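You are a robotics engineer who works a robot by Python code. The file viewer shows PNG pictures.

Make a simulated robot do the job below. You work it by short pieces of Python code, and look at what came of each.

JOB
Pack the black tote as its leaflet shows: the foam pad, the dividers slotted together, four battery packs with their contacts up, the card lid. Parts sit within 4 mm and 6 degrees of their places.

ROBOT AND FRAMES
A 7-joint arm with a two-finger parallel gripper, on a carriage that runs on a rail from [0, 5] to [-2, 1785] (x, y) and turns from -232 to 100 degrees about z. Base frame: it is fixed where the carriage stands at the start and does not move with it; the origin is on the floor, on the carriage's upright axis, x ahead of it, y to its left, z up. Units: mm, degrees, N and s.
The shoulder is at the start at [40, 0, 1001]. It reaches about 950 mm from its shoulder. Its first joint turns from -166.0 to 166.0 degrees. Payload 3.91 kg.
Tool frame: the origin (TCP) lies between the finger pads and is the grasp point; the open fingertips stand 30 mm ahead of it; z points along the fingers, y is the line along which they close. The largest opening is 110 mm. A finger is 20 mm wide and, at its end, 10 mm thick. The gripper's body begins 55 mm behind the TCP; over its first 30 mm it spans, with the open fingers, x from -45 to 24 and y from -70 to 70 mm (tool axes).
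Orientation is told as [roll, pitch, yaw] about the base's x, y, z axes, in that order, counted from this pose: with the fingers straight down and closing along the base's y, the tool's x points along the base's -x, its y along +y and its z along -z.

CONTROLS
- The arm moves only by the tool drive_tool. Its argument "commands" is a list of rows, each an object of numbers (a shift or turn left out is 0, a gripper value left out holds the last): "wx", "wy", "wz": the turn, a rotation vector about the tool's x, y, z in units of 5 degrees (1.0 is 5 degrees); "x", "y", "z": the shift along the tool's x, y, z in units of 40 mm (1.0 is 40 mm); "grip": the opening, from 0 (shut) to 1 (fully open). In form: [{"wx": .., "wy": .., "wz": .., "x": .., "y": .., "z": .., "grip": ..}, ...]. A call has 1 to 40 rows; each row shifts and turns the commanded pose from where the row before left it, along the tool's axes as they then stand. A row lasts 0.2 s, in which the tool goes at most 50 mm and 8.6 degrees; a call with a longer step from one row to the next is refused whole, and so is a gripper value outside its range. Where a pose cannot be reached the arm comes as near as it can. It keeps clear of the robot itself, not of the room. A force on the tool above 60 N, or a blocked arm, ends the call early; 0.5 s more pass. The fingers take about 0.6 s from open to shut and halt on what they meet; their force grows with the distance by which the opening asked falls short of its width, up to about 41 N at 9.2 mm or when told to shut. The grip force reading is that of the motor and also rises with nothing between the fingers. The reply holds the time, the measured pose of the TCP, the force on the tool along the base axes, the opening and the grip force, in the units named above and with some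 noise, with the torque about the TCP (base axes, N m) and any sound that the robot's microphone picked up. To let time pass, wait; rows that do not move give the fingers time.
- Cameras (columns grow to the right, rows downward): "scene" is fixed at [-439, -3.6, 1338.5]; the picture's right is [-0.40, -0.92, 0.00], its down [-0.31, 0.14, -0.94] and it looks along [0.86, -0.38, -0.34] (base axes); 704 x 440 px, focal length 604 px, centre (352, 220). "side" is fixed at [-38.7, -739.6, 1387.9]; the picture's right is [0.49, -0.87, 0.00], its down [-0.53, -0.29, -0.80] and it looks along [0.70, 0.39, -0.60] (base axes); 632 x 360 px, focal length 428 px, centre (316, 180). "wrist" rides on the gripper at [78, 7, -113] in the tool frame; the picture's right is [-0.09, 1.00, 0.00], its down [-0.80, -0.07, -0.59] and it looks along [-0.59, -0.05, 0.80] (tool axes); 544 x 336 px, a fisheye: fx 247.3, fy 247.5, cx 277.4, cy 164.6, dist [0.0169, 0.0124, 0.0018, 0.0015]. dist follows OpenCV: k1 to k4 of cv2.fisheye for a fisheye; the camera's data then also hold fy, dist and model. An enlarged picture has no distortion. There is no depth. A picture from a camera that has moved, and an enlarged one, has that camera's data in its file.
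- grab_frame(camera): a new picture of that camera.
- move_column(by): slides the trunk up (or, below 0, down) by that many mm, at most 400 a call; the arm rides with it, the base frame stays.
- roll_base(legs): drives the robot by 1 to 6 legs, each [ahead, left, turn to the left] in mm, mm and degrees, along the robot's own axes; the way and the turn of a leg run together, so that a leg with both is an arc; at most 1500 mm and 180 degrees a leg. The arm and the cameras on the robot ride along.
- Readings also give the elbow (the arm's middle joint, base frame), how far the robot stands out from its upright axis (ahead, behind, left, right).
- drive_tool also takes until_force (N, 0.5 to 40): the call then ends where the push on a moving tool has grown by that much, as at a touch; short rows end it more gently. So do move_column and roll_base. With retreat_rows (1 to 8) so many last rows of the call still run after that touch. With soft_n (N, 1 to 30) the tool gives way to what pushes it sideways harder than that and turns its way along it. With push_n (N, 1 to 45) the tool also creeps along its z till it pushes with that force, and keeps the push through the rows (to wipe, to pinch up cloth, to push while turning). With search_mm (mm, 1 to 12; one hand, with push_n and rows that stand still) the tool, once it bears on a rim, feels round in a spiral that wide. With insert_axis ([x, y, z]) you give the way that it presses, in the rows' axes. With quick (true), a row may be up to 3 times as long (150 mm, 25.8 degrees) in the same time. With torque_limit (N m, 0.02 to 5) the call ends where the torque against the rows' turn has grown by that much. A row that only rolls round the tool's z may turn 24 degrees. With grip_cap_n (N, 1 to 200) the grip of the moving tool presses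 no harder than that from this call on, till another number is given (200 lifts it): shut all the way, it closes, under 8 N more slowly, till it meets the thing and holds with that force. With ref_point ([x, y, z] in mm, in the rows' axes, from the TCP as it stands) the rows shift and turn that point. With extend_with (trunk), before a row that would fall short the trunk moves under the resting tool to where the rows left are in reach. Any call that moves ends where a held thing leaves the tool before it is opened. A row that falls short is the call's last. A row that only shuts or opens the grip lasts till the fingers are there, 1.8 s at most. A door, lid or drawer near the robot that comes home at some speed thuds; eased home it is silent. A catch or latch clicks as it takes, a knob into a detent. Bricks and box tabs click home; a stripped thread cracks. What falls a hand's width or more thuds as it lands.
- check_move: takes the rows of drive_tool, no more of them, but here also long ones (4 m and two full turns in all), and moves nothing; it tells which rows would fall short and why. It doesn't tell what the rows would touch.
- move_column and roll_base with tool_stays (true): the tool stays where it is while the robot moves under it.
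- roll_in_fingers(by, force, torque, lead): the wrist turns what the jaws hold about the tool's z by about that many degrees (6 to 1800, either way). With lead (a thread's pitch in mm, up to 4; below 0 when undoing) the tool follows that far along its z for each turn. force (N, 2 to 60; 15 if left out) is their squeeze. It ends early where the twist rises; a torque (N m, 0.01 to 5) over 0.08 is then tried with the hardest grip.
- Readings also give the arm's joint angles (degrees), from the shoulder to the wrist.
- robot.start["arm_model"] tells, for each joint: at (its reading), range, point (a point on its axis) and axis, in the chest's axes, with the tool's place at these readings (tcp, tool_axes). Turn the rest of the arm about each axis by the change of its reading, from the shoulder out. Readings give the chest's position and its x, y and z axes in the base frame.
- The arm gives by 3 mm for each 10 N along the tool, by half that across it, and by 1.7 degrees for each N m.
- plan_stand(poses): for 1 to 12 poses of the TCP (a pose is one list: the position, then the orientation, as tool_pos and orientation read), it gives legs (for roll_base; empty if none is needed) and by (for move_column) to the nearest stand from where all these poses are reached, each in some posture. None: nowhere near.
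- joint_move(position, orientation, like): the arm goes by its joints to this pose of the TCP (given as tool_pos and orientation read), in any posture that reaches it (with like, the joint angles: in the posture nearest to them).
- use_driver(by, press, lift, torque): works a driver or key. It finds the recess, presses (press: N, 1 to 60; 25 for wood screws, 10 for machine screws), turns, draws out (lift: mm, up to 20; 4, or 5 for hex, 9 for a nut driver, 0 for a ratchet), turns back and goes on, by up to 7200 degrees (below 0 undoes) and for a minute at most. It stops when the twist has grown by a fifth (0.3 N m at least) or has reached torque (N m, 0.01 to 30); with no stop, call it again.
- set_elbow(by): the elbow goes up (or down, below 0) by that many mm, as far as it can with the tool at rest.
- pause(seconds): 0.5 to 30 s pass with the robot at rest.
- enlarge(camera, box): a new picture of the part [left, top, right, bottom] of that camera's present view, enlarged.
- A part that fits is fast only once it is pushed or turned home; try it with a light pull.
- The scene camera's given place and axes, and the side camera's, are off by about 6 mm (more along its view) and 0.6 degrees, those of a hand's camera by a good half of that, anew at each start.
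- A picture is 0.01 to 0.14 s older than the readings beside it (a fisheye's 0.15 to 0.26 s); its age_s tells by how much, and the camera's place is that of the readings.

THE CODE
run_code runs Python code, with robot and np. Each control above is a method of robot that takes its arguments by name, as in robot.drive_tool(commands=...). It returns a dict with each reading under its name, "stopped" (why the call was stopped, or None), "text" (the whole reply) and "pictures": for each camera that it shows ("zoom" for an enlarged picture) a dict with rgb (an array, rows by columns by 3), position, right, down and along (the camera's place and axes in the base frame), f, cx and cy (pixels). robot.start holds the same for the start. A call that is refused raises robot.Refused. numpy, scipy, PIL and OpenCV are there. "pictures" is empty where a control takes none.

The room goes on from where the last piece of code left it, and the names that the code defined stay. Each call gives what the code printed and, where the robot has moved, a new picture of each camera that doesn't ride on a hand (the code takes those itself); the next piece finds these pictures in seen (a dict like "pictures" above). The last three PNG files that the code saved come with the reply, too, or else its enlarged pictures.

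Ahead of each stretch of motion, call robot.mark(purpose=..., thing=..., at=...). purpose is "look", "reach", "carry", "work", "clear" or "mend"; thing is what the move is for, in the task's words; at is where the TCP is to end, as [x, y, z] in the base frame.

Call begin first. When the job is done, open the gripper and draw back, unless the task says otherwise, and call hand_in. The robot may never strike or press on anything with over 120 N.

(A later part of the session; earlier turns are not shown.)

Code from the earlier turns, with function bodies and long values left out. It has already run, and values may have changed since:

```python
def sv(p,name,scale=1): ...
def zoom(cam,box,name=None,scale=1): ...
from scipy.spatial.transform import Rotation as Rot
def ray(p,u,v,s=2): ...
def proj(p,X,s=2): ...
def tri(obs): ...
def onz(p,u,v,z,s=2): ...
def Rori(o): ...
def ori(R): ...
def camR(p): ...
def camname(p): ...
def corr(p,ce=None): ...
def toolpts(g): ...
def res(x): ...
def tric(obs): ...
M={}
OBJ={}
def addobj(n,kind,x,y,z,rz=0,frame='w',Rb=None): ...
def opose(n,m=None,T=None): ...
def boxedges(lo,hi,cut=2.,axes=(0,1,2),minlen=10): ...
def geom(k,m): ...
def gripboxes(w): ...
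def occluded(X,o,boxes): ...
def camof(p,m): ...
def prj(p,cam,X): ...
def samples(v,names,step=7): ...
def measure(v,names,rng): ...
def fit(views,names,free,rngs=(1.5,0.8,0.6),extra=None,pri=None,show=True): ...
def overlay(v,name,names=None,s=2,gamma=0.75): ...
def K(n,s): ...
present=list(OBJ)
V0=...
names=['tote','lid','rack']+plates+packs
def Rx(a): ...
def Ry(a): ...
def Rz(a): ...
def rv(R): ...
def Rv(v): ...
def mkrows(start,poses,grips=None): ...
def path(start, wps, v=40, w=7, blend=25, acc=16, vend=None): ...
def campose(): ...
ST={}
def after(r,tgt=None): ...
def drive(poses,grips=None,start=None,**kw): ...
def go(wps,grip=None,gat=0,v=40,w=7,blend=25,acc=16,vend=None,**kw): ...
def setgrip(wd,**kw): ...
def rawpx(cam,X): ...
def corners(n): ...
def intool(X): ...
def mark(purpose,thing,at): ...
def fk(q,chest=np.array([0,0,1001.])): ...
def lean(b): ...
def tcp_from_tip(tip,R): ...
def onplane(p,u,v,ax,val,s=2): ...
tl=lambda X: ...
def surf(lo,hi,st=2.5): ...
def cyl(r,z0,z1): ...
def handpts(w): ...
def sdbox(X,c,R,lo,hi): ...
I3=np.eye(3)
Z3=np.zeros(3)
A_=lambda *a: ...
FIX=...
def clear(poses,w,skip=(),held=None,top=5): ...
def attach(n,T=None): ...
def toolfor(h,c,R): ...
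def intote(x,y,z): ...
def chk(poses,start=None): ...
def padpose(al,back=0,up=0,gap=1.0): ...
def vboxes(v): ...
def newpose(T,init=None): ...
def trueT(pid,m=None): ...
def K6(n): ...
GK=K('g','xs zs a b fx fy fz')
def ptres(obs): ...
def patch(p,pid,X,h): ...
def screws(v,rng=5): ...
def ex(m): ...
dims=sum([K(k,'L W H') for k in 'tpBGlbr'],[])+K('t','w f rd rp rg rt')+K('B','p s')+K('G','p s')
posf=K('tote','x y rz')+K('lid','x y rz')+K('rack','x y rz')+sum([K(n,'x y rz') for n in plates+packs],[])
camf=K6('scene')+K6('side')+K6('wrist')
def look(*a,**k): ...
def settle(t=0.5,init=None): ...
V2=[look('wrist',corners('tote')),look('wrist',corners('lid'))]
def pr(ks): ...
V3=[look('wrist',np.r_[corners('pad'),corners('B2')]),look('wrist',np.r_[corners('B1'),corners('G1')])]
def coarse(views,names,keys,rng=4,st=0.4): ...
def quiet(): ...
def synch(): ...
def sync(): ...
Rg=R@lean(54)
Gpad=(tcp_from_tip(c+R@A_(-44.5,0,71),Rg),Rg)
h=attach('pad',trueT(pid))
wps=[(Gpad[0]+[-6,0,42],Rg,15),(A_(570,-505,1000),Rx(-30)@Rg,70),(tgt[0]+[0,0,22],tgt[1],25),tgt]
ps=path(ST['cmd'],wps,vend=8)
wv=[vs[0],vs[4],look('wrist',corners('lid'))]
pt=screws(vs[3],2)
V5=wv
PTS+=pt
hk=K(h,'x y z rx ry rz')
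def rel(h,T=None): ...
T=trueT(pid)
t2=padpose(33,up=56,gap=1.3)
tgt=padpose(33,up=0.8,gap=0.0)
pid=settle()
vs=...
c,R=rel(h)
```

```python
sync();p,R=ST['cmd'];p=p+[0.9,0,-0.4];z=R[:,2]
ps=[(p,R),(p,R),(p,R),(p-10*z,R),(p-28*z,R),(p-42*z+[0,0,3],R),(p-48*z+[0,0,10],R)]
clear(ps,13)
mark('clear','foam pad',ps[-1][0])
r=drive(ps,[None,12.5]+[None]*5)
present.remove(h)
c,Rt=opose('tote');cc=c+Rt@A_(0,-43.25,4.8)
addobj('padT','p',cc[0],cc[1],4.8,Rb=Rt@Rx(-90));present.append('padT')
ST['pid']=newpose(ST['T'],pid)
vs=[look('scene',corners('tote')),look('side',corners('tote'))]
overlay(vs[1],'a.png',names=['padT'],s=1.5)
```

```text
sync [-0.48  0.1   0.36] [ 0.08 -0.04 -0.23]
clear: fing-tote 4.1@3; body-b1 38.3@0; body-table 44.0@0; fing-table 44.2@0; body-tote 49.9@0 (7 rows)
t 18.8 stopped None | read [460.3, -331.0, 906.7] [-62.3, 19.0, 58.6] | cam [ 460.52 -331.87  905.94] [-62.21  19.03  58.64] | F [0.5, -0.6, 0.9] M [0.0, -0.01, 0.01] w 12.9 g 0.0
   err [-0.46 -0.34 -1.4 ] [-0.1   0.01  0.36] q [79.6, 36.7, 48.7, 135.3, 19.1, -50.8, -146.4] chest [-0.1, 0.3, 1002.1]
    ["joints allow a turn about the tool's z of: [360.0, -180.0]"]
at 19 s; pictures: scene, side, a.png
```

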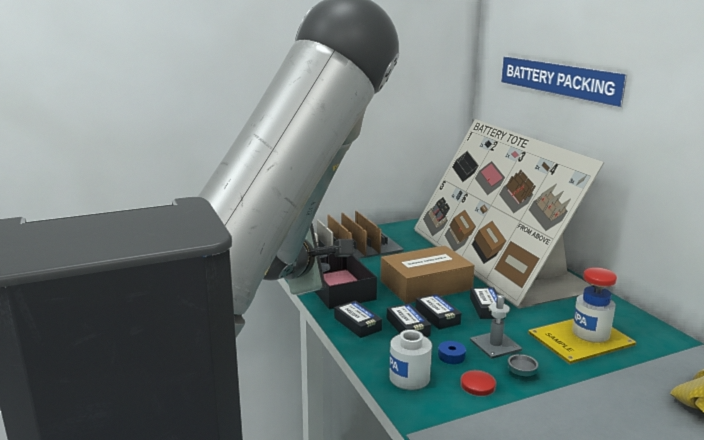

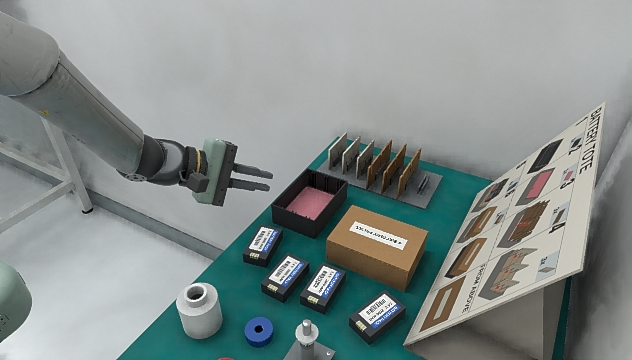

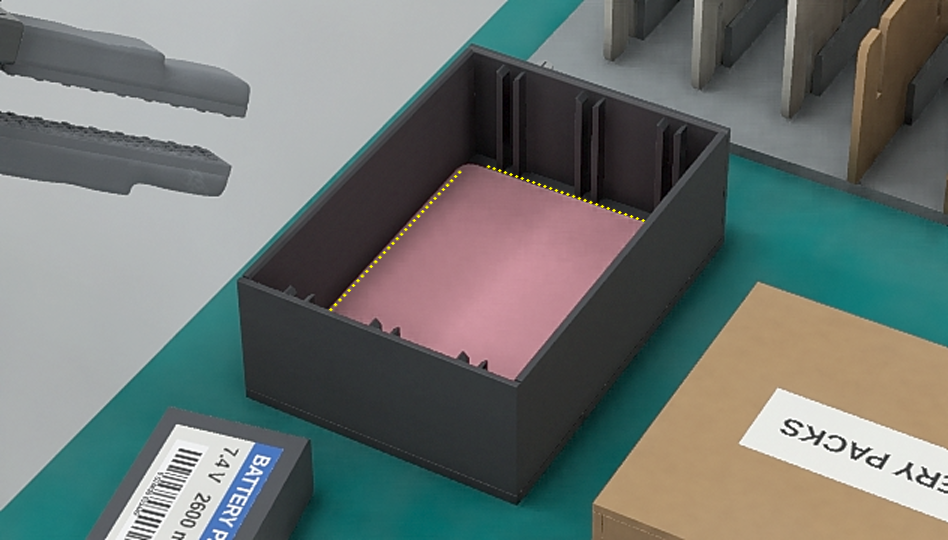

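```python
vw=look('wrist',corners('tote'));pid=ST['pid']
coarse([vw],names,K6(f'T{pid}')[:3],rng=3);fit([vw],names,K6(f'T{pid}'),show=False)
M['padT.y']+=1.2
fit(vs+[vw],['padT','tote'],K('padT','x y z ry rz')+K('tote','x y rz'))
c,R=rel('padT');print('pad centre',c+R@A_(0,0,43.25))
src6=r'''
def withdelta(T,d):
    # aim so that the hand truly ends at T where the readings are off by d
    return np.asarray(T[0])-d[:3],Rv(-np.asarray(d[3:]))@T[1]
def delta(pid): return np.array([M[f'T{pid}.{i}'] for i in range(6)])
def locate(vs,nm=None,rng=3,show=True):
    k=K6(f"T{ST['pid']}");nm=nm or names
    coarse(vs,nm,k[:3],rng=rng);fit(vs,nm,k,show=show)
def plategrasp(n,b,x,hh):
    c,R=opose(n);Rg=R@lean(b);return tcp_from_tip(c+R@A_(x,0,hh),Rg),Rg
def rackviews():
    c,R=opose('rack')
    return [look('wrist',[c+R@A_(x,y,z) for x in(-68,68) for y in ys for z in(0,63)]) for ys in((-130,0),(0,130))]
def toteview(cam,hh=75):
    return look(cam,[intote(x,y,z) for x in(-71,71) for y in(-49,49) for z in(0,hh)])
'''
open('lib6.py','w').write(src6);exec(src6)
Drack=A_(-2.0,-0.2,0.7,0.03,-0.15,-0.42)
n='B1';Gp=plategrasp(n,40,-12,44);g=withdelta(Gp,Drack)
ST['cmd']=withdelta(ST['cmd'],delta(6))
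ps=path(ST['cmd'],[(A_(540,-385,945),Rx(-35)@lean(45),80),(g[0]-45*g[1][:,2],g[1],25),g],vend=7)
clear(ps,22);chk(ps)
mark('reach','brown divider',Gp[0])
r=drive(ps,[22]+[None]*(len(ps)-1))
pid=settle(init=4)
vs=rackviews();locate(vs)
T=trueT(pid);print('off',T[0]-Gp[0],rv(T[1]@Gp[1].T))
overlay(vs[1],'a.png',s=1.5)
```

```text
coarse ['T7.0', 'T7.1', 'T7.2'] [ 2.2 -0.6 -2.6] score 380.4 median 165.0
n 1175 rms 0.27 padT.x=538.79±0.28; padT.y=-448.19±0.09; padT.z=5.65±0.13; padT.ry=-0.59±0.16; padT.rz=0.07±0.21; tote.x=540.21±0.02; tote.y=-405.48±0.02; tote.rz=-0.41±0.02
pad centre [-1.56  0.53  5.65]
clear: fing-G3 7.2@18; fing-B2 7.5@18; fing-B1 9.0@18; fing-hB1 17.7@18; fing-hG3 18.8@18 (19 rows)
check: every row is in reach
t 23.9 stopped None | read [688.3, -480.9, 871.9] [-0.5, -39.5, 0.5] | cam [ 688.12 -480.67  871.02] [ -0.53 -39.46   0.51] | F [-0.4, -0.1, 0.2] M [0.01, -0.03, 0.0] w 22.1 g 0.1
   err [-1.49  0.44 -1.21] [-0.38  0.39  0.14] q [46.3, 64.6, 8.7, 47.8, 28.6, 41.7, -62.0] chest [0.5, 0.1, 1000.6]
    ["joints allow a turn about the tool's z of: [240.0, -130.0]"]
t 24.4 stopped None | read [688.3, -480.8, 871.6] [-0.5, -39.5, 0.4] | cam [ 688.14 -480.55  870.81] [ -0.55 -39.5    0.49] | F [-0.2, -0.3, -0.4] M [0.0, 0.0, 0.04] w 22.1 g 0.0
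   err [-1.47  0.56 -1.42] [-0.4   0.35  0.11] q [46.3, 64.6, 8.7, 47.9, 28.6, 41.5, -62.1] chest [0.5, 0.1, 1000.6]
    ['mean force: [0.26, -0.19, -0.22]']
coarse ['T8.0', 'T8.1', 'T8.2'] [ 1.8 -2.6  0.2] score 442.2 median 223.3
n 797 rms 0.286 T8.0=-0.81±0.03; T8.1=-1.99±0.03; T8.2=1.47±0.04; T8.3=0.00±0.03; T8.4=-0.19±0.03; T8.5=-0.42±0.02
off [-0.29 -1.23 -0.65] [-0.42  0.32  0.11]
at 24 s; pictures: scene, side, a.png
```

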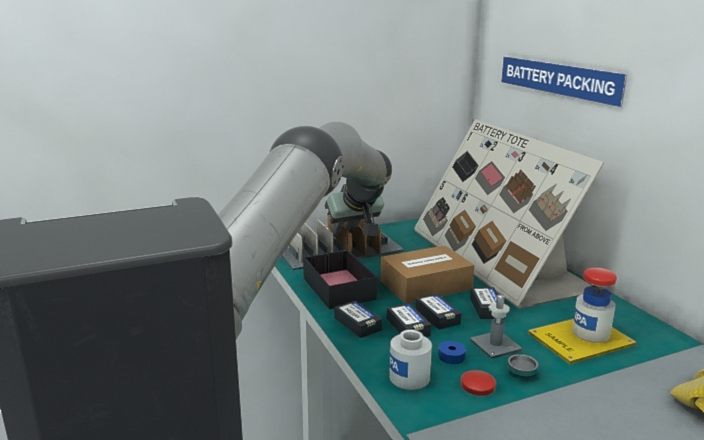

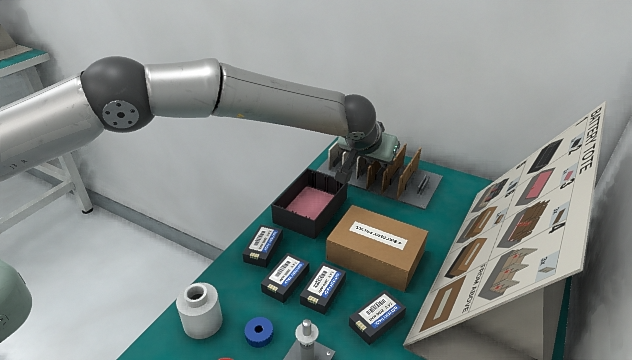

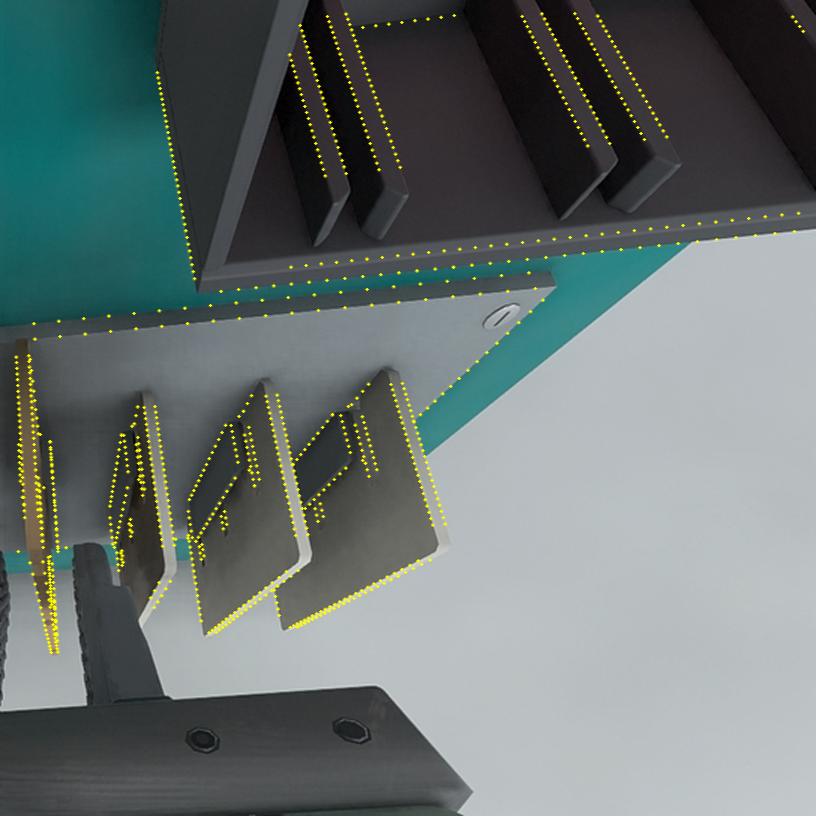

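```python
src7=r'''
def grab_plate(n,Gp,cap=30):
    sync();drive([Gp,Gp],[None,0],grip_cap_n=cap)
    pid=settle();vs=rackviews();names.remove(n);locate(vs,rng=2.4)
    T=trueT(pid);print('off',T[0]-Gp[0],rv(T[1]@Gp[1].T))
    fit(vs,[n],K(n,'y rx rz'))
    h=attach(n,T);present.remove(n);present.append(h);sync();pr(K(h,'x y z'));return h
def inpose(h,x,y,z,yaw=0):
    return toolfor(h,intote(x,y,z),opose('tote')[1]@Rz(yaw))
def measure_held(h,free=True,rng=3,sg=(0.4,0.4,0.4,0.4,0.3,0.4)):
    pid=ST['pid']
    wv=[toteview('wrist',60),look('wrist',[intote(x,y,z) for x in(20,71) for y in(-49,49) for z in(0,110)])]+rackviews()[:1]+[look('wrist',corners('lid'))]
    fv=[look(c,np.r_[corners(h),corners('tote')]) for c in('scene','side')]
    fit(fv,['tote'],K('tote','x y rz'));follow()
    locate(wv,rng=rng,show=False)
    hk=K(h,'x y z rx ry rz') if free else []
    fit(wv+fv,names+[h],K6(f'T{pid}')+hk,rngs=(0.8,0.5),pri={k:(M[k],s) for k,s in zip(hk,sg)})
    c,R=rel(h);k=OBJ[h]['kind'];print('held corners in tote',np.round([c+R@A_(a*M[k+'.L']/2,0,b*M[k+'.H']) for b in(0,1) for a in(-1,1)],2).tolist())
    return wv+fv
INT={}
def follow():
    c,R=opose('tote')
    for n,(a,S) in INT.items():
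        X=c+R@a;OBJ[n]['Rb']=R@S;M.update({n+'.x':X[0],n+'.y':X[1],n+'.z':X[2]-M['zt'],n+'.rx':0,n+'.ry':0,n+'.rz':0})
def placed(n,kind,a,S,fitit=True):
    addobj(n,kind,0,0,0);INT[n]=(np.asarray(a,float),S);follow();present.append(n)
    if fitit: names.append(n)
'''
open('lib7.py','w').write(src7);exec(src7)
h=grab_plate(n,Gp)
yy=-M['t.rp'];tgt=inpose(h,0,yy,53.5)
wps=[(Gp[0]+[0,0,40],Gp[1],10),(Gp[0]+[-20,0,78],Gp[1],25),(tgt[0]+[0,0,28],tgt[1],25),tgt]
ps=path(ST['cmd'],wps,vend=7);clear(ps[2:],3,held=h)
mark('carry','brown divider',inpose(h,0,yy,6.4)[0])
r=drive(ps);pid=settle(init=5)
vs=measure_held(h)
overlay(vs[0],'a.png',s=1.5);overlay(vs[-1],'b.png',s=1.5)
```

```text
sync [-2.29 -1.43  0.05] [-0.39  0.17 -0.31]
t 25.4 stopped None | read [689.8, -480.2, 872.6] [0.6, -39.9, -0.1] | cam [ 687.94 -479.68  872.33] [  0.41 -39.94   0.01] | F [0.5, 0.0, 0.4] M [0.0, 0.0, 0.03] w 2.2 g 40.9
   err [ 0.33  1.63 -0.6 ] [0.31 0.06 0.65] q [46.5, 64.7, 9.1, 47.7, 29.0, 42.0, -62.0] chest [0.5, 0.1, 1000.6]
    ["joints allow a turn about the tool's z of: [240.0, -130.0]"]
t 25.9 stopped None | read [689.7, -480.4, 872.6] [0.6, -39.9, -0.2] | cam [ 687.84 -479.92  872.34] [  0.45 -39.94  -0.05] | F [0.5, -0.9, 0.1] M [0.01, -0.02, 0.02] w 2.1 g 24.9
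   err [ 0.23  1.38 -0.59] [0.34 0.06 0.63] q [46.6, 64.7, 9.1, 47.7, 29.0, 42.1, -62.0] chest [0.5, 0.1, 1000.6]
    ['mean force: [0.36, 0.2, -0.16]']
coarse ['T9.0', 'T9.1', 'T9.2'] [ 0.4  0.4 -0.8] score 360.7 median 218.2
n 684 rms 0.258 T9.0=-0.43±0.03; T9.1=-1.80±0.03; T9.2=0.97±0.04; T9.3=0.09±0.03; T9.4=-0.09±0.03; T9.5=-0.54±0.02
off [-0.2  -0.42  0.38] [ 0.44 -0.03  0.09]
n 103 rms 0.426 B1.y=-480.44±0.46; B1.rx=-0.56±0.21; B1.rz=0.82±0.41
sync [-0.2  -0.42  0.38] [ 0.44 -0.03  0.09]
B1H.x=19.23; B1H.y=0.94; B1H.z=71.83
clear: held-tote 6.1@8; held-G3 21.7@3; held-B2 33.9@0; held-G2 43.1@3; fing-tote 43.8@8 (9 rows)
t 28.4 stopped None | read [510.3, -435.5, 920.4] [0.8, -39.9, -1.8] | cam [ 510.08 -435.11  920.14] [  0.83 -40.    -1.75] | F [0.0, 0.8, -0.2] M [0.01, 0.01, 0.02] w 2.3 g 25.1
   err [ 1.59  1.53 -1.66] [-0.36  0.02  0.3 ] q [66.3, 37.6, 19.8, 95.2, 41.3, 29.4, -84.7] chest [0.4, -0.0, 1002.7]
    ["joints allow a turn about the tool's z of: [270.0, -160.0]"]
t 28.9 stopped None | read [510.2, -435.6, 920.6] [0.8, -39.9, -1.8] | cam [ 509.97 -435.18  920.24] [  0.83 -40.    -1.78] | F [0.9, -0.6, 0.0] M [-0.01, -0.01, 0.0] w 2.3 g 25.4
   err [ 1.49  1.46 -1.56] [-0.37  0.02  0.27] q [66.3, 37.6, 19.7, 95.2, 41.3, 29.4, -84.6] chest [0.3, -0.0, 1002.7]
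    ['mean force: [0.22, 0.28, -0.28]']
n 515 rms 0.251 tote.x=540.20±0.07; tote.y=-405.50±0.04; tote.rz=-0.39±0.04
coarse ['T10.0', 'T10.1', 'T10.2'] [-1. -1.  1.] score 879.8 median 415.6
n 3420 rms 0.297 T10.0=-0.44±0.03; T10.1=-0.13±0.03; T10.2=0.91±0.03; T10.3=-0.04±0.01; T10.4=-0.14±0.01; T10.5=-0.44±0.01; B1H.x=19.39±0.14; B1H.y=0.02±0.03; B1H.z=71.93±0.13; B1H.rx=0.98±0.05; B1H.ry=0.04±0.14; B1H.rz=-1.11±0.03
held corners in tote [[-65.55, -28.5, 52.62], [67.73, -31.52, 52.81], [-65.65, -29.07, 110.28], [67.63, -32.1, 110.47]]
at 29 s; pictures: scene, side, a.png, b.png
```

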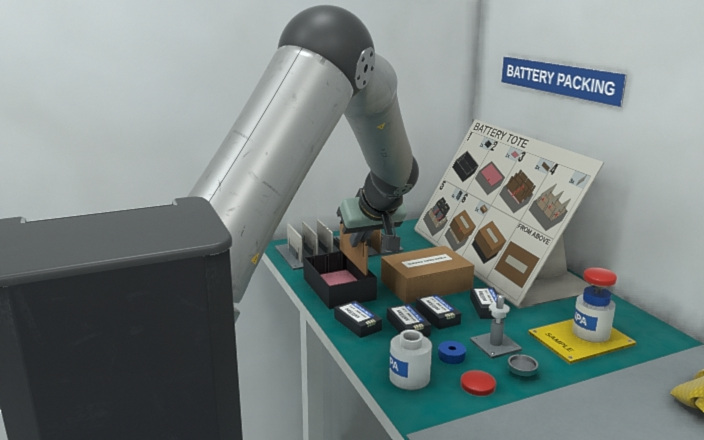

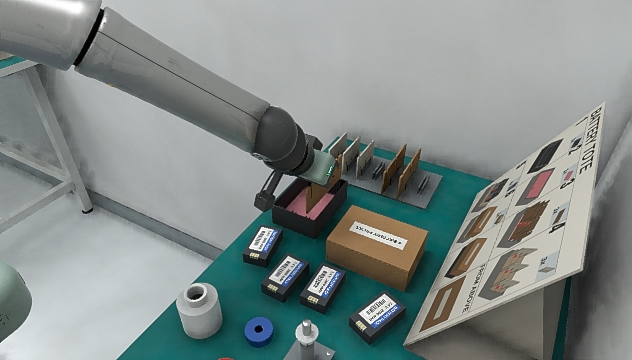

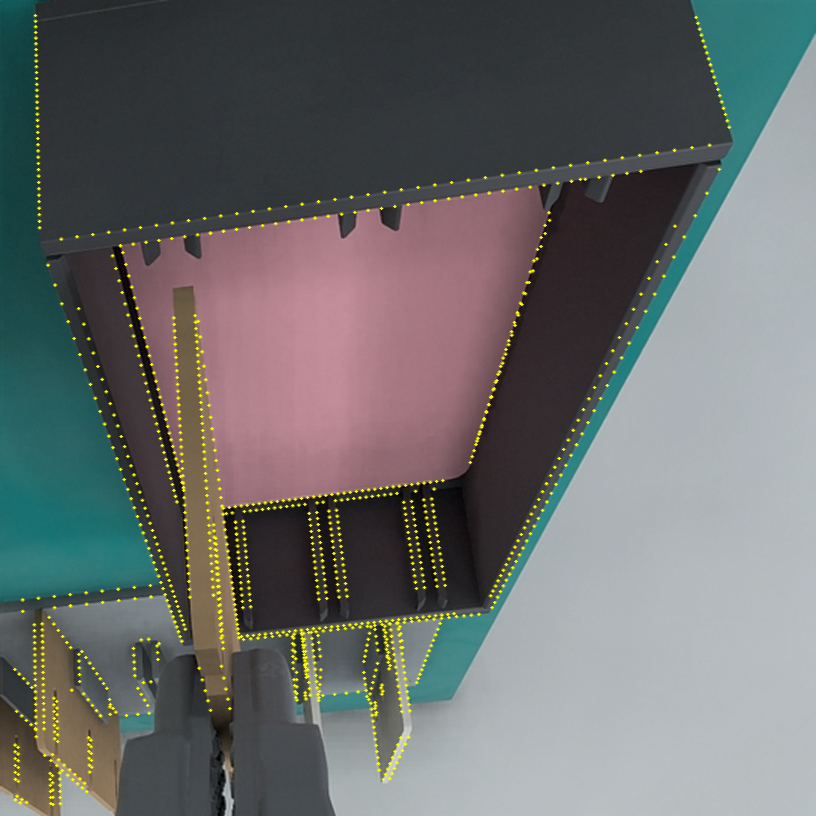

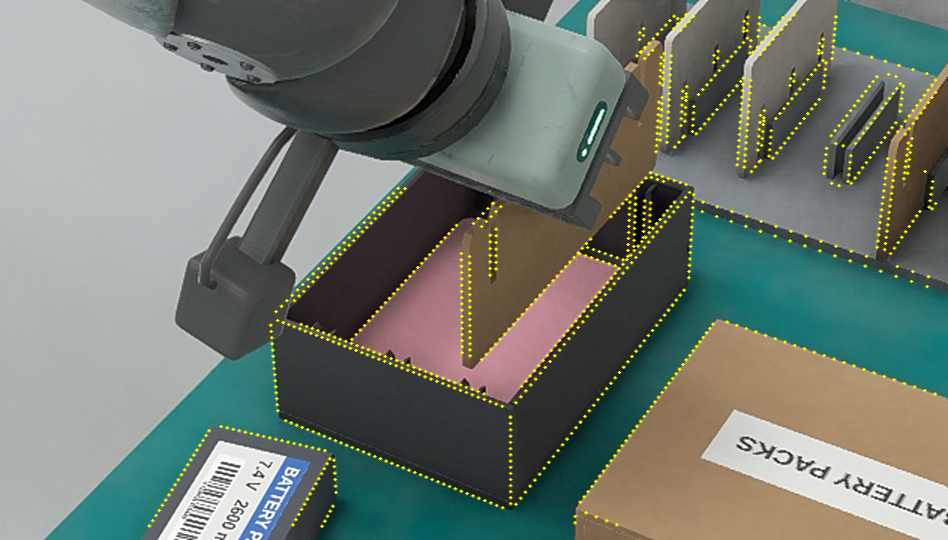

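```python
def attach_plate(n,T):
    c,R=opose(n);a=(c-T[0])@T[1];S=T[1].T@R;a[1]=0
    y=A_(0,np.sign(S[1,1]),0);x=S[:,0]*[1,0,1];x/=np.linalg.norm(x)
    addobj(n+'H',OBJ[n]['kind'],*a,frame='t',Rb=np.stack([x,y,np.cross(x,y)],1));return n+'H'
def grab_plate(n,Gp,cap=30):
    sync();drive([Gp,Gp],[None,0],grip_cap_n=cap)
    pid=settle();vs=rackviews();names.remove(n);locate(vs,rng=2.4,show=False)
    T=trueT(pid);h=attach_plate(n,T);present.remove(n);present.append(h);sync();pr(K(h,'x y z')+K6(f'T{pid}'));return h
sync()
zs=[52.5,51,49,47,45,43,40,36,31,26,21,16,12,9,7.5,6.5,5.8]
r=drive([inpose(h,0,yy,z) for z in zs],until_force=4)
pid=settle()
vs=measure_held(h)
overlay(vs[0],'a.png',s=1.5)
```

```text
sync [ 1.05  1.33 -0.65] [-0.41 -0.11 -0.17]
t 32.7 stopped None | read [508.5, -434.5, 874.7] [0.2, -39.9, 0.0] | cam [ 507.86 -434.83  874.08] [  0.09 -39.86  -0.  ] | F [-0.4, 0.2, 1.3] M [0.0, -0.01, 0.0] w 2.3 g 25.7
   err [-0.69  0.38 -0.21] [0.04 0.2  0.44] q [68.5, 42.6, 22.6, 96.0, 42.3, 25.2, -90.6] chest [0.3, 0.1, 1002.7]
    ["joints allow a turn about the tool's z of: [280.0, -160.0]"]
t 33.2 stopped None | read [508.4, -434.5, 874.7] [0.2, -39.9, -0.1] | cam [ 507.68 -434.83  874.04] [  0.12 -39.89  -0.03] | F [0.0, -0.5, 0.7] M [-0.01, -0.04, -0.02] w 2.3 g 25.4
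   err [-0.87  0.38 -0.24] [0.06 0.17 0.44] q [68.5, 42.6, 22.6, 96.0, 42.3, 25.2, -90.6] chest [0.3, -0.0, 1002.7]
    ['mean force: [0.16, -0.01, 0.62]']
n 533 rms 0.254 tote.x=540.05±0.05; tote.y=-405.50±0.03; tote.rz=-0.50±0.03
coarse ['T11.0', 'T11.1', 'T11.2'] [ 0.6 -0.2  0.2] score 726.2 median 347.6
n 2456 rms 0.315 T11.0=0.33±0.03; T11.1=-0.56±0.03; T11.2=1.06±0.02; T11.3=-0.01±0.01; T11.4=-0.13±0.01; T11.5=-0.42±0.01; B1H.x=19.41±0.23; B1H.y=-0.15±0.16; B1H.z=71.86±0.18; B1H.rx=0.89±0.18; B1H.ry=0.03±0.20; B1H.rz=-1.16±0.09
held corners in tote [[-67.1, -30.25, 6.68], [66.22, -30.05, 6.6], [-67.06, -30.21, 64.34], [66.25, -30.02, 64.26]]
at 33 s; pictures: scene, side, a.png
```

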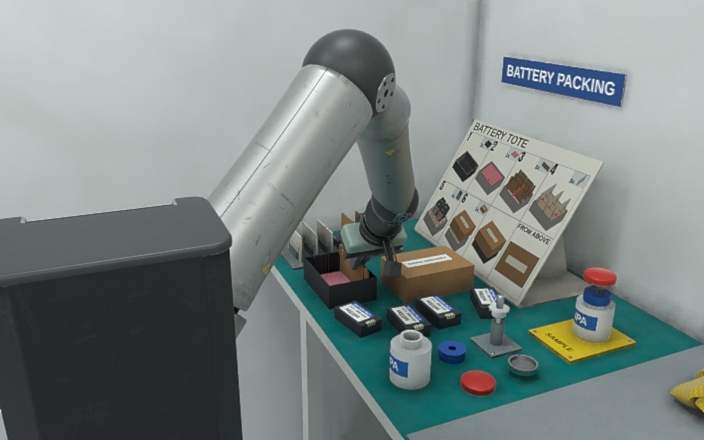

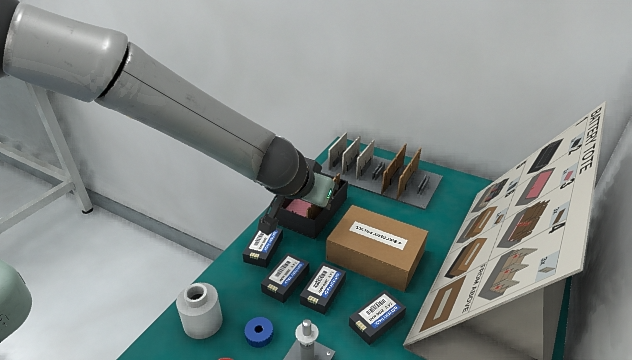

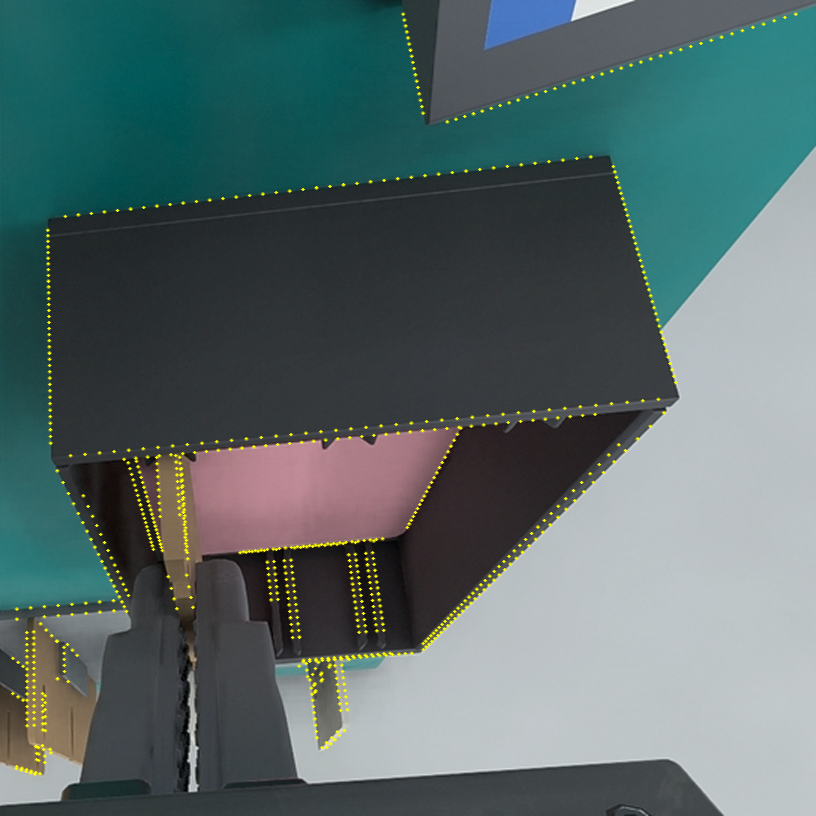

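```python
def release_and_reach(h,newname,n,Gp,thing,nextthing,D,lift=34,via=None,op=8):
    sync();c,R=rel(h);present.remove(h);placed(newname,OBJ[h]['kind'],c,R)
    p,Rt=ST['cmd'];g=withdelta(Gp,D-delta(ST['pid']))
    mark('clear',thing,p+[0,0,lift])
    setgrip(op)
    wps=[(p+[0,0,lift+12],Rt,20)]+(via or [])+[(g[0]+[-14,0,42],g[1],18),g]
    ps=path(ST['cmd'],wps,vend=7,acc=12);gs=[None]*len(ps);gs[3]=22
    clear(ps[:3],op);clear(ps[3:],22)
    mark('reach',nextthing,Gp[0])
    drive(ps,gs);pid=settle()
    for i in range(6): M[f'T{pid}.{i}']=D[i]
    vs=rackviews();locate(vs,[a for a in names if a not in INT and a!='tote'])
    T=trueT(pid);print('off',T[0]-Gp[0],rv(T[1]@Gp[1].T))
    return vs
Drack=A_(-1.0,-1.5,1.2,0.03,-0.15,-0.44)
n='B2';Gp=plategrasp(n,44,-16,45)
vs=release_and_reach(h,'B1T',n,Gp,'brown divider','brown divider',Drack)
fv=[toteview('scene'),toteview('side')]
overlay(fv[1],'a.png',s=1.5)
```

```text
sync [-0.55 -0.18  0.82] [0.06 0.04 0.02]
t 33.8 stopped None | read [508.3, -434.6, 874.6] [0.2, -39.9, -0.1] | cam [ 507.68 -434.84  873.94] [  0.12 -39.89  -0.03] | F [0.1, 0.2, 0.9] M [0.0, 0.0, 0.01] w 8.4 g 0.0
   err [-0.33  0.55 -1.16] [0.01 0.13 0.41] q [68.6, 42.6, 22.7, 96.0, 42.3, 25.2, -90.6] chest [0.3, -0.0, 1002.6]
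    ['mean force: [0.13, 0.0, 0.39]', "joints allow a turn about the tool's z of: [280.0, -160.0]"]
clear: fing-B1T 2.4@0; fing-tote 5.6@0; fing-padT 45.6@0; fing-lid 46.7@0; body-B1T 48.3@0 (3 rows)
clear: fing-B3 8.3@7; fing-B2 8.5@7; fing-hB2 18.5@7; fing-hB1 19.5@7; fing-hB3 20.3@7 (8 rows)
t 36.5 stopped None | read [684.1, -514.0, 870.8] [0.1, -43.8, 0.3] | cam [ 683.2  -513.25  869.98] [ -0.03 -43.8    0.38] | F [-0.8, 0.1, -0.9] M [0.0, 0.01, 0.0] w 22.4 g 0.1
   err [ 0.05  1.94 -2.41] [0.02 0.18 0.72] q [49.3, 69.0, 10.6, 41.0, 31.8, 43.7, -66.5] chest [0.4, -0.1, 1002.6]
    ["joints allow a turn about the tool's z of: [250.0, -120.0]"]
t 37.0 stopped None | read [684.0, -514.0, 871.1] [0.1, -43.8, 0.3] | cam [ 683.11 -513.29  870.34] [ -0.08 -43.82   0.41] | F [0.0, -0.6, -0.3] M [-0.03, -0.02, 0.0] w 22.4 g 0.0
   err [-0.04  1.9  -2.05] [-0.02  0.16  0.71] q [49.3, 69.0, 10.6, 41.1, 31.8, 43.6, -66.6] chest [0.3, -0.0, 1002.7]
    ['mean force: [0.17, -0.21, -0.13]']
coarse ['T12.0', 'T12.1', 'T12.2'] [ 1.  -0.6 -0.2] score 271.9 median 128.8
n 531 rms 0.28 T12.0=-0.04±0.08; T12.1=-2.06±0.04; T12.2=0.85±0.07; T12.3=0.02±0.03; T12.4=-0.05±0.08; T12.5=-0.47±0.04
off [ 1.25  0.78 -1.34] [-0.03  0.13  0.26]
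at 37 s; pictures: scene, side, a.png
```

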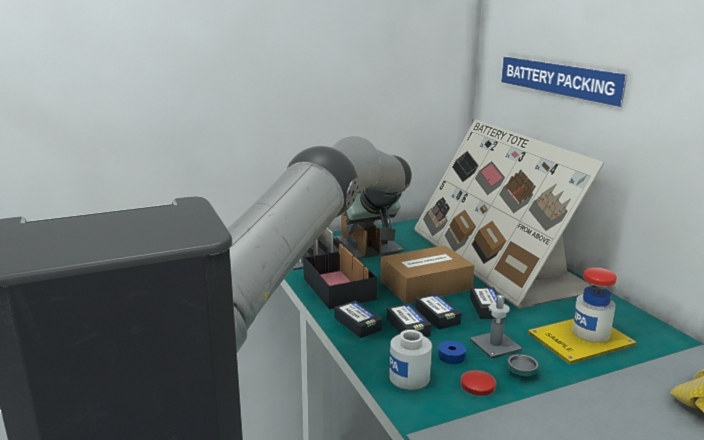

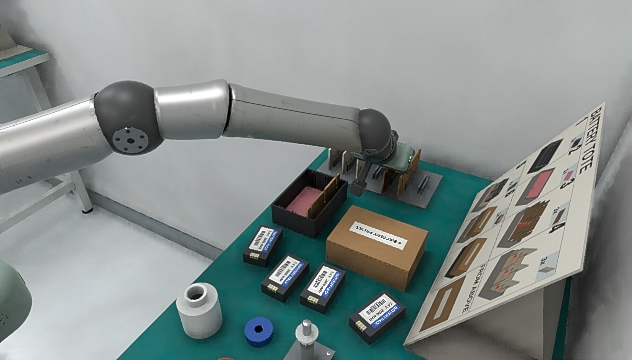

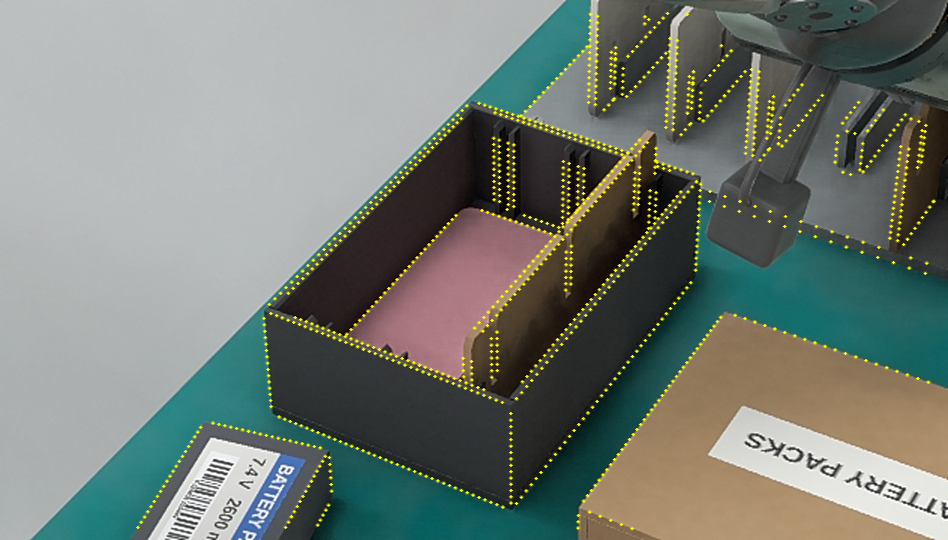

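```python
h=grab_plate(n,Gp)
def carry_plate(h,Gp,tgt,final,thing,init,hi=80,over=30,mid=None):
    wps=[(Gp[0]+[-2,0,40],Gp[1],10),(Gp[0]+[-20,0,hi],Gp[1],25)]+(mid or [])+[(tgt[0]+[0,0,over],tgt[1],20),tgt]
    ps=path(ST['cmd'],wps,vend=7);clear(ps[2:],3,held=h)
    mark('carry',thing,final[0])
    drive(ps);settle(init=init)
    return measure_held(h)
yy=0
vs=carry_plate(h,Gp,inpose(h,0,yy,53.5),inpose(h,0,yy,6.4),'brown divider',10)
overlay(vs[0],'a.png',s=1.5)
```

```text
sync [-0.08 -0.16 -1.2 ] [0.   0.11 0.24]
t 38.0 stopped None | read [683.3, -514.2, 871.7] [0.4, -44.0, -0.4] | cam [ 683.22 -514.91  871.17] [  0.24 -43.97  -0.33] | F [0.3, 0.0, 0.0] M [0.03, -0.01, 0.0] w 2.1 g 41.3
   err [ 1.4   1.23 -1.36] [0.17 0.03 0.21] q [49.5, 68.6, 10.8, 41.8, 32.0, 43.2, -66.4] chest [0.3, -0.0, 1002.7]
    ["joints allow a turn about the tool's z of: [250.0, -120.0]"]
t 38.5 stopped None | read [683.3, -514.3, 871.7] [0.4, -44.0, -0.4] | cam [ 683.13 -514.99  871.19] [  0.26 -43.98  -0.34] | F [0.2, -0.1, 0.1] M [0.01, -0.02, -0.03] w 2.1 g 25.2
   err [ 1.3   1.15 -1.34] [0.19 0.02 0.22] q [49.5, 68.6, 10.8, 41.7, 32.0, 43.3, -66.4] chest [0.3, -0.0, 1002.7]
    ['mean force: [-0.11, -0.06, 0.02]']
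coarse ['T13.0', 'T13.1', 'T13.2'] [-1.6  1.2  0.8] score 262.3 median 123.7
sync [-0.06  0.4  -0.04] [ 0.28 -0.12 -0.17]
B2H.x=19.83; B2H.y=0.00; B2H.z=73.46; T13.0=-1.37; T13.1=-0.74; T13.2=1.30; T13.3=0.09; T13.4=-0.14; T13.5=-0.39
clear: held-tote 6.1@9; held-B1T 19.7@4; held-G3 23.1@3; fing-B1T 32.1@9; held-B3 34.1@0 (10 rows)
t 41.3 stopped None | read [504.0, -405.7, 920.4] [-0.3, -43.8, 0.0] | cam [ 504.14 -405.45  918.42] [ -0.33 -43.8    0.01] | F [-0.7, -0.8, -0.8] M [-0.02, 0.02, 0.02] w 2.1 g 25.3
   err [ 0.99 -0.27 -2.56] [-0.24  0.32  0.27] q [72.3, 35.9, 27.5, 102.7, 49.3, 23.9, -95.5] chest [0.4, -0.0, 1002.4]
    ["joints allow a turn about the tool's z of: [280.0, -170.0]"]
t 41.8 stopped None | read [504.1, -405.7, 920.6] [-0.3, -43.8, 0.0] | cam [ 504.23 -405.33  918.61] [ -0.36 -43.79   0.03] | F [0.1, -0.1, -0.1] M [0.0, 0.0, 0.03] w 2.1 g 24.6
   err [ 1.09 -0.16 -2.38] [-0.26  0.33  0.28] q [72.2, 35.9, 27.5, 102.7, 49.3, 23.9, -95.4] chest [0.3, -0.0, 1002.4]
    ['mean force: [-0.18, 0.05, 0.05]']
n 497 rms 0.25 tote.x=540.09±0.07; tote.y=-405.54±0.04; tote.rz=-0.51±0.04
coarse ['T14.0', 'T14.1', 'T14.2'] [ 0.6 -0.2  1.4] score 1058.3 median 492.7
n 3649 rms 0.331 T14.0=0.09±0.03; T14.1=-0.56±0.03; T14.2=2.41±0.03; T14.3=0.05±0.01; T14.4=-0.12±0.01; T14.5=-0.34±0.01; B2H.x=19.71±0.14; B2H.y=0.00±0.03; B2H.z=73.87±0.14; B2H.rx=0.01±0.05; B2H.ry=0.07±0.14; B2H.rz=-0.02±0.03
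held corners in tote [[-65.38, -0.86, 53.49], [67.93, -1.0, 52.86], [-65.11, -0.67, 111.15], [68.21, -0.81, 110.52]]
at 42 s; pictures: scene, side, a.png
```

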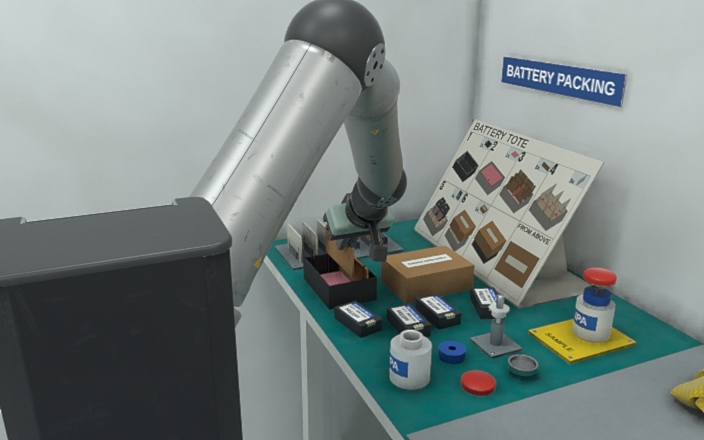

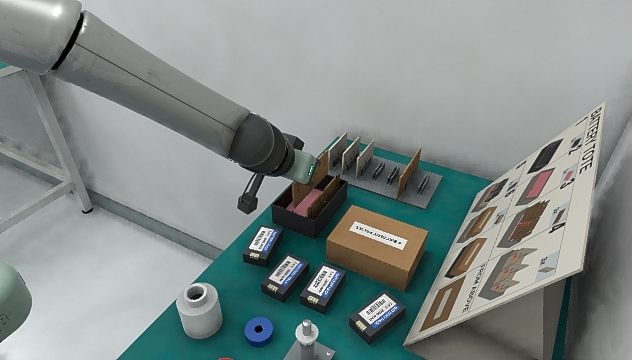

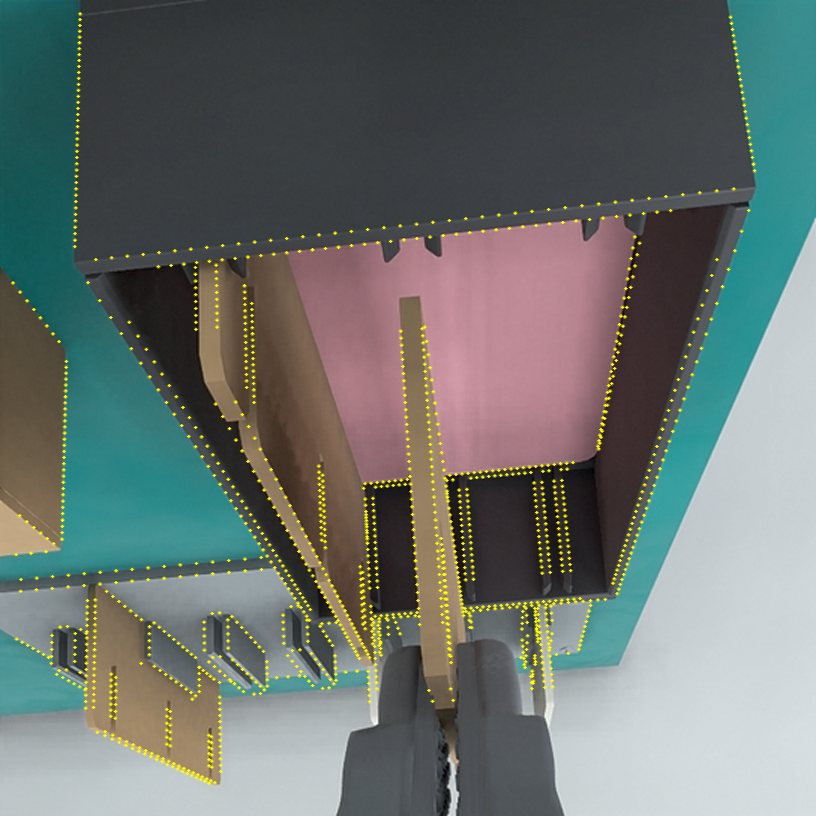

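```python
def refit_in(vs,ns,keys='x y z rx rz'):
    fit(vs,ns,sum([K(a,keys) for a in ns],[]),rngs=(0.8,0.5),pri={k:(M[k],0.7) for a in ns for k in K(a,keys)},show=False)
    for a in ns:
        INT[a]=rel(a);print(a,INT[a][0],Rot.from_matrix(INT[a][1]).as_euler('xyz',degrees=True))
    follow()
refit_in(vs,['B1T'])
sync()
r=drive([inpose(h,0,yy,z) for z in zs],until_force=4)
pid=settle()
vs=measure_held(h,free=False)
overlay(vs[0],'a.png',s=1.5)
```

```text
B1T [ -0.06 -29.78   6.94] [0.12 0.04 0.02]
sync [ 1.18 -0.72  0.03] [-0.2   0.21 -0.05]
t 45.6 stopped None | read [502.7, -404.4, 872.9] [0.0, -44.5, -0.2] | cam [ 501.94 -404.72  872.42] [  0.02 -44.41  -0.07] | F [1.3, 0.2, 0.5] M [-0.02, 0.01, 0.01] w 2.1 g 25.3
   err [-0.79  0.48 -1.04] [ 0.03 -0.22  0.44] q [76.4, 42.4, 32.7, 104.1, 52.3, 18.0, -103.5] chest [0.2, 0.1, 1002.4]
    ["joints allow a turn about the tool's z of: [290.0, -170.0]"]
t 46.1 stopped None | read [502.7, -404.5, 872.6] [0.0, -44.5, -0.2] | cam [ 502.86 -405.37  873.41] [ -0.11 -44.69  -0.02] | F [0.3, -0.3, 1.7] M [0.02, -0.06, 0.0] w 2.1 g 25.6
   err [ 0.13 -0.17 -0.06] [-0.07 -0.51  0.4 ] q [76.6, 42.5, 33.0, 104.1, 52.5, 17.9, -103.8] chest [0.2, 0.1, 1002.4]
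    ['mean force: [0.19, 0.06, 1.06]']
n 542 rms 0.235 tote.x=540.05±0.05; tote.y=-405.47±0.03; tote.rz=-0.53±0.03
coarse ['T15.0', 'T15.1', 'T15.2'] [-0.6  1.4 -1.8] score 731.4 median 311.4
n 2585 rms 0.377 T15.0=-0.76±0.03; T15.1=0.51±0.03; T15.2=0.62±0.02; T15.3=0.11±0.01; T15.4=0.03±0.02; T15.5=-0.46±0.01
held corners in tote [[-66.7, 0.33, 6.13], [66.61, 0.22, 7.23], [-67.17, 0.28, 63.79], [66.14, 0.17, 64.89]]
at 46 s; pictures: scene, side, a.png
```

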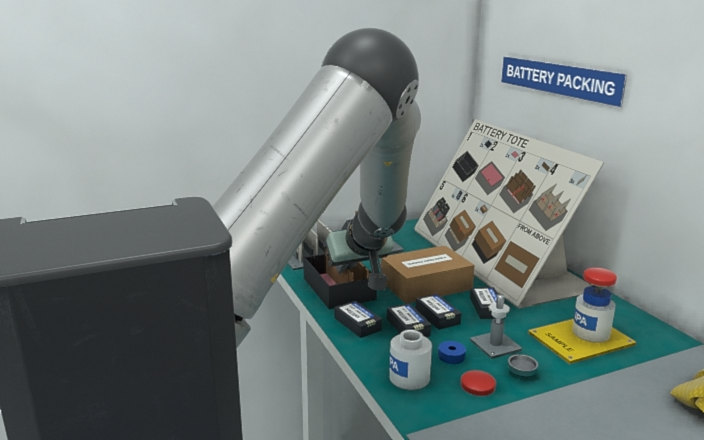

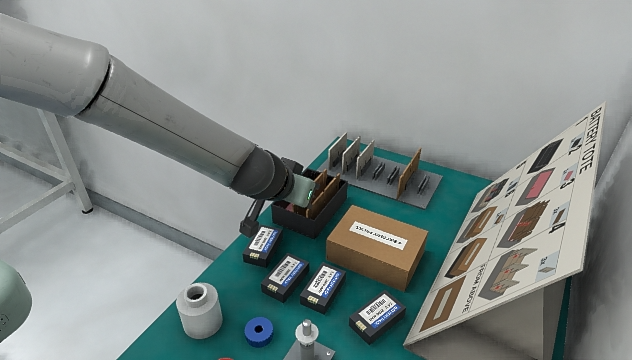

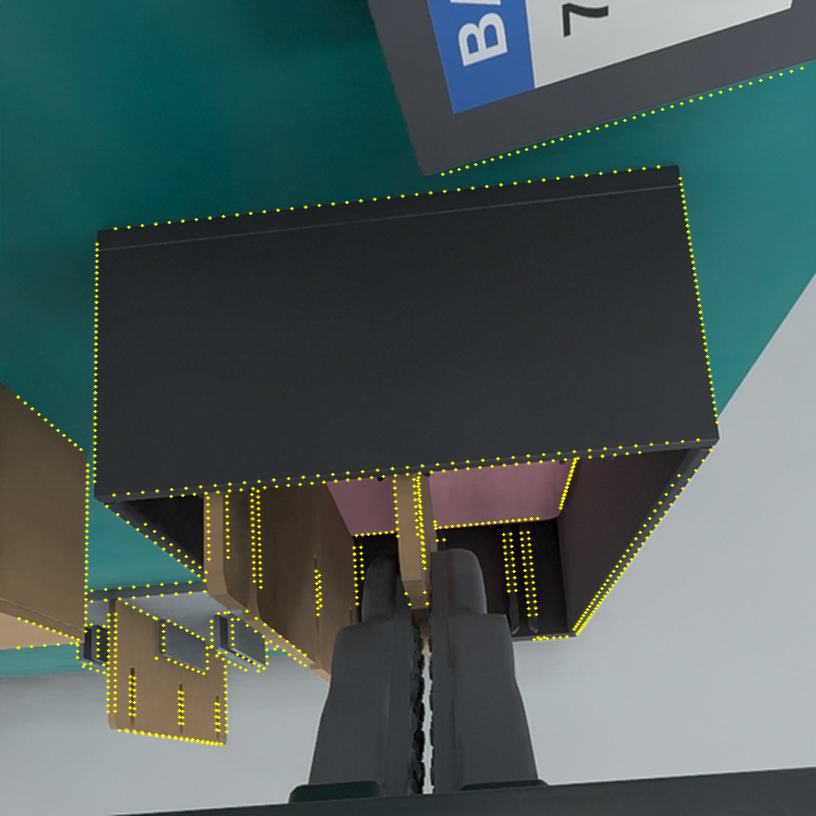

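```python
n='B3';Gp=plategrasp(n,46,-24,45.5)
print(np.linalg.norm(Gp[0]-205*Gp[1][:,2]-[40,0,1002]));clear([Gp],22)
vs=release_and_reach(h,'B2T',n,Gp,'brown divider','brown divider',Drack,op=9)
INT['B2T']=(A_(0,0.2,6.8),I3);follow()
fv=[toteview('scene'),toteview('side')]
overlay(fv[1],'a.png',s=1.5)
```

```text
733.6075994817951
clear: fing-B3 9.4@0; cam-lid 16.9@0; fing-hB3 19.4@0; fing-hpad 19.9@0; fing-hB2 20.5@0 (1 rows)
sync [-0.63  0.34  0.57] [ 0.04 -0.47 -0.06]
t 46.8 stopped None | read [503.1, -404.1, 872.6] [0.3, -44.1, -0.3] | cam [ 502.01 -403.09  872.67] [  0.39 -44.1   -0.28] | F [-0.2, 0.7, 0.5] M [-0.03, 0.01, 0.02] w 8.3 g 0.0
   err [-0.1   1.77 -1.36] [0.25 0.55 0.55] q [75.7, 42.2, 32.0, 103.9, 52.0, 18.5, -102.7] chest [0.3, -0.0, 1002.3]
    ['mean force: [0.0, -0.19, 0.4]', "joints allow a turn about the tool's z of: [290.0, -170.0]"]
clear: fing-B2T 2.9@0; fing-B1T 11.4@0; fing-tote 31.4@0; fing-padT 45.4@0; body-B1T 47.1@0 (3 rows)
clear: fing-B3 7.4@8; cam-lid 16.8@8; fing-hB3 18.3@8; fing-hB2 19.1@8; fing-hpad 20.2@8 (9 rows)
t 49.6 stopped None | read [675.6, -547.1, 870.0] [0.0, -45.1, 0.1] | cam [ 674.86 -547.22  868.73] [ -0.15 -45.04   0.37] | F [-0.5, 0.8, 0.0] M [0.01, 0.0, 0.02] w 22.2 g 0.0
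   err [ 1.81  1.71 -2.98] [-0.19  0.77  0.66] q [50.4, 74.7, 8.9, 29.6, 33.2, 49.6, -66.5] chest [0.4, -0.0, 1002.4]
    ["joints allow a turn about the tool's z of: [240.0, -110.0]"]
t 50.1 stopped None | read [675.4, -547.1, 870.2] [-0.1, -45.1, 0.1] | cam [ 674.67 -547.17  868.88] [ -0.18 -45.06   0.37] | F [-0.5, -0.2, -0.4] M [0.01, 0.0, -0.01] w 22.2 g 0.0
   err [ 1.62  1.76 -2.83] [-0.2   0.75  0.64] q [50.4, 74.7, 8.9, 29.7, 33.2, 49.5, -66.6] chest [0.3, -0.0, 1002.4]
    ['mean force: [0.21, 0.16, 0.41]']
coarse ['T16.0', 'T16.1', 'T16.2'] [-0.2  0.6  0.6] score 284.2 median 128.6
n 519 rms 0.293 T16.0=-1.25±0.09; T16.1=-1.07±0.06; T16.2=1.71±0.08; T16.3=0.07±0.03; T16.4=-0.19±0.07; T16.5=-0.43±0.04
off [ 0.61  2.7  -1.7 ] [-0.05  0.75  0.2 ]
at 50 s; pictures: scene, side, a.png
```

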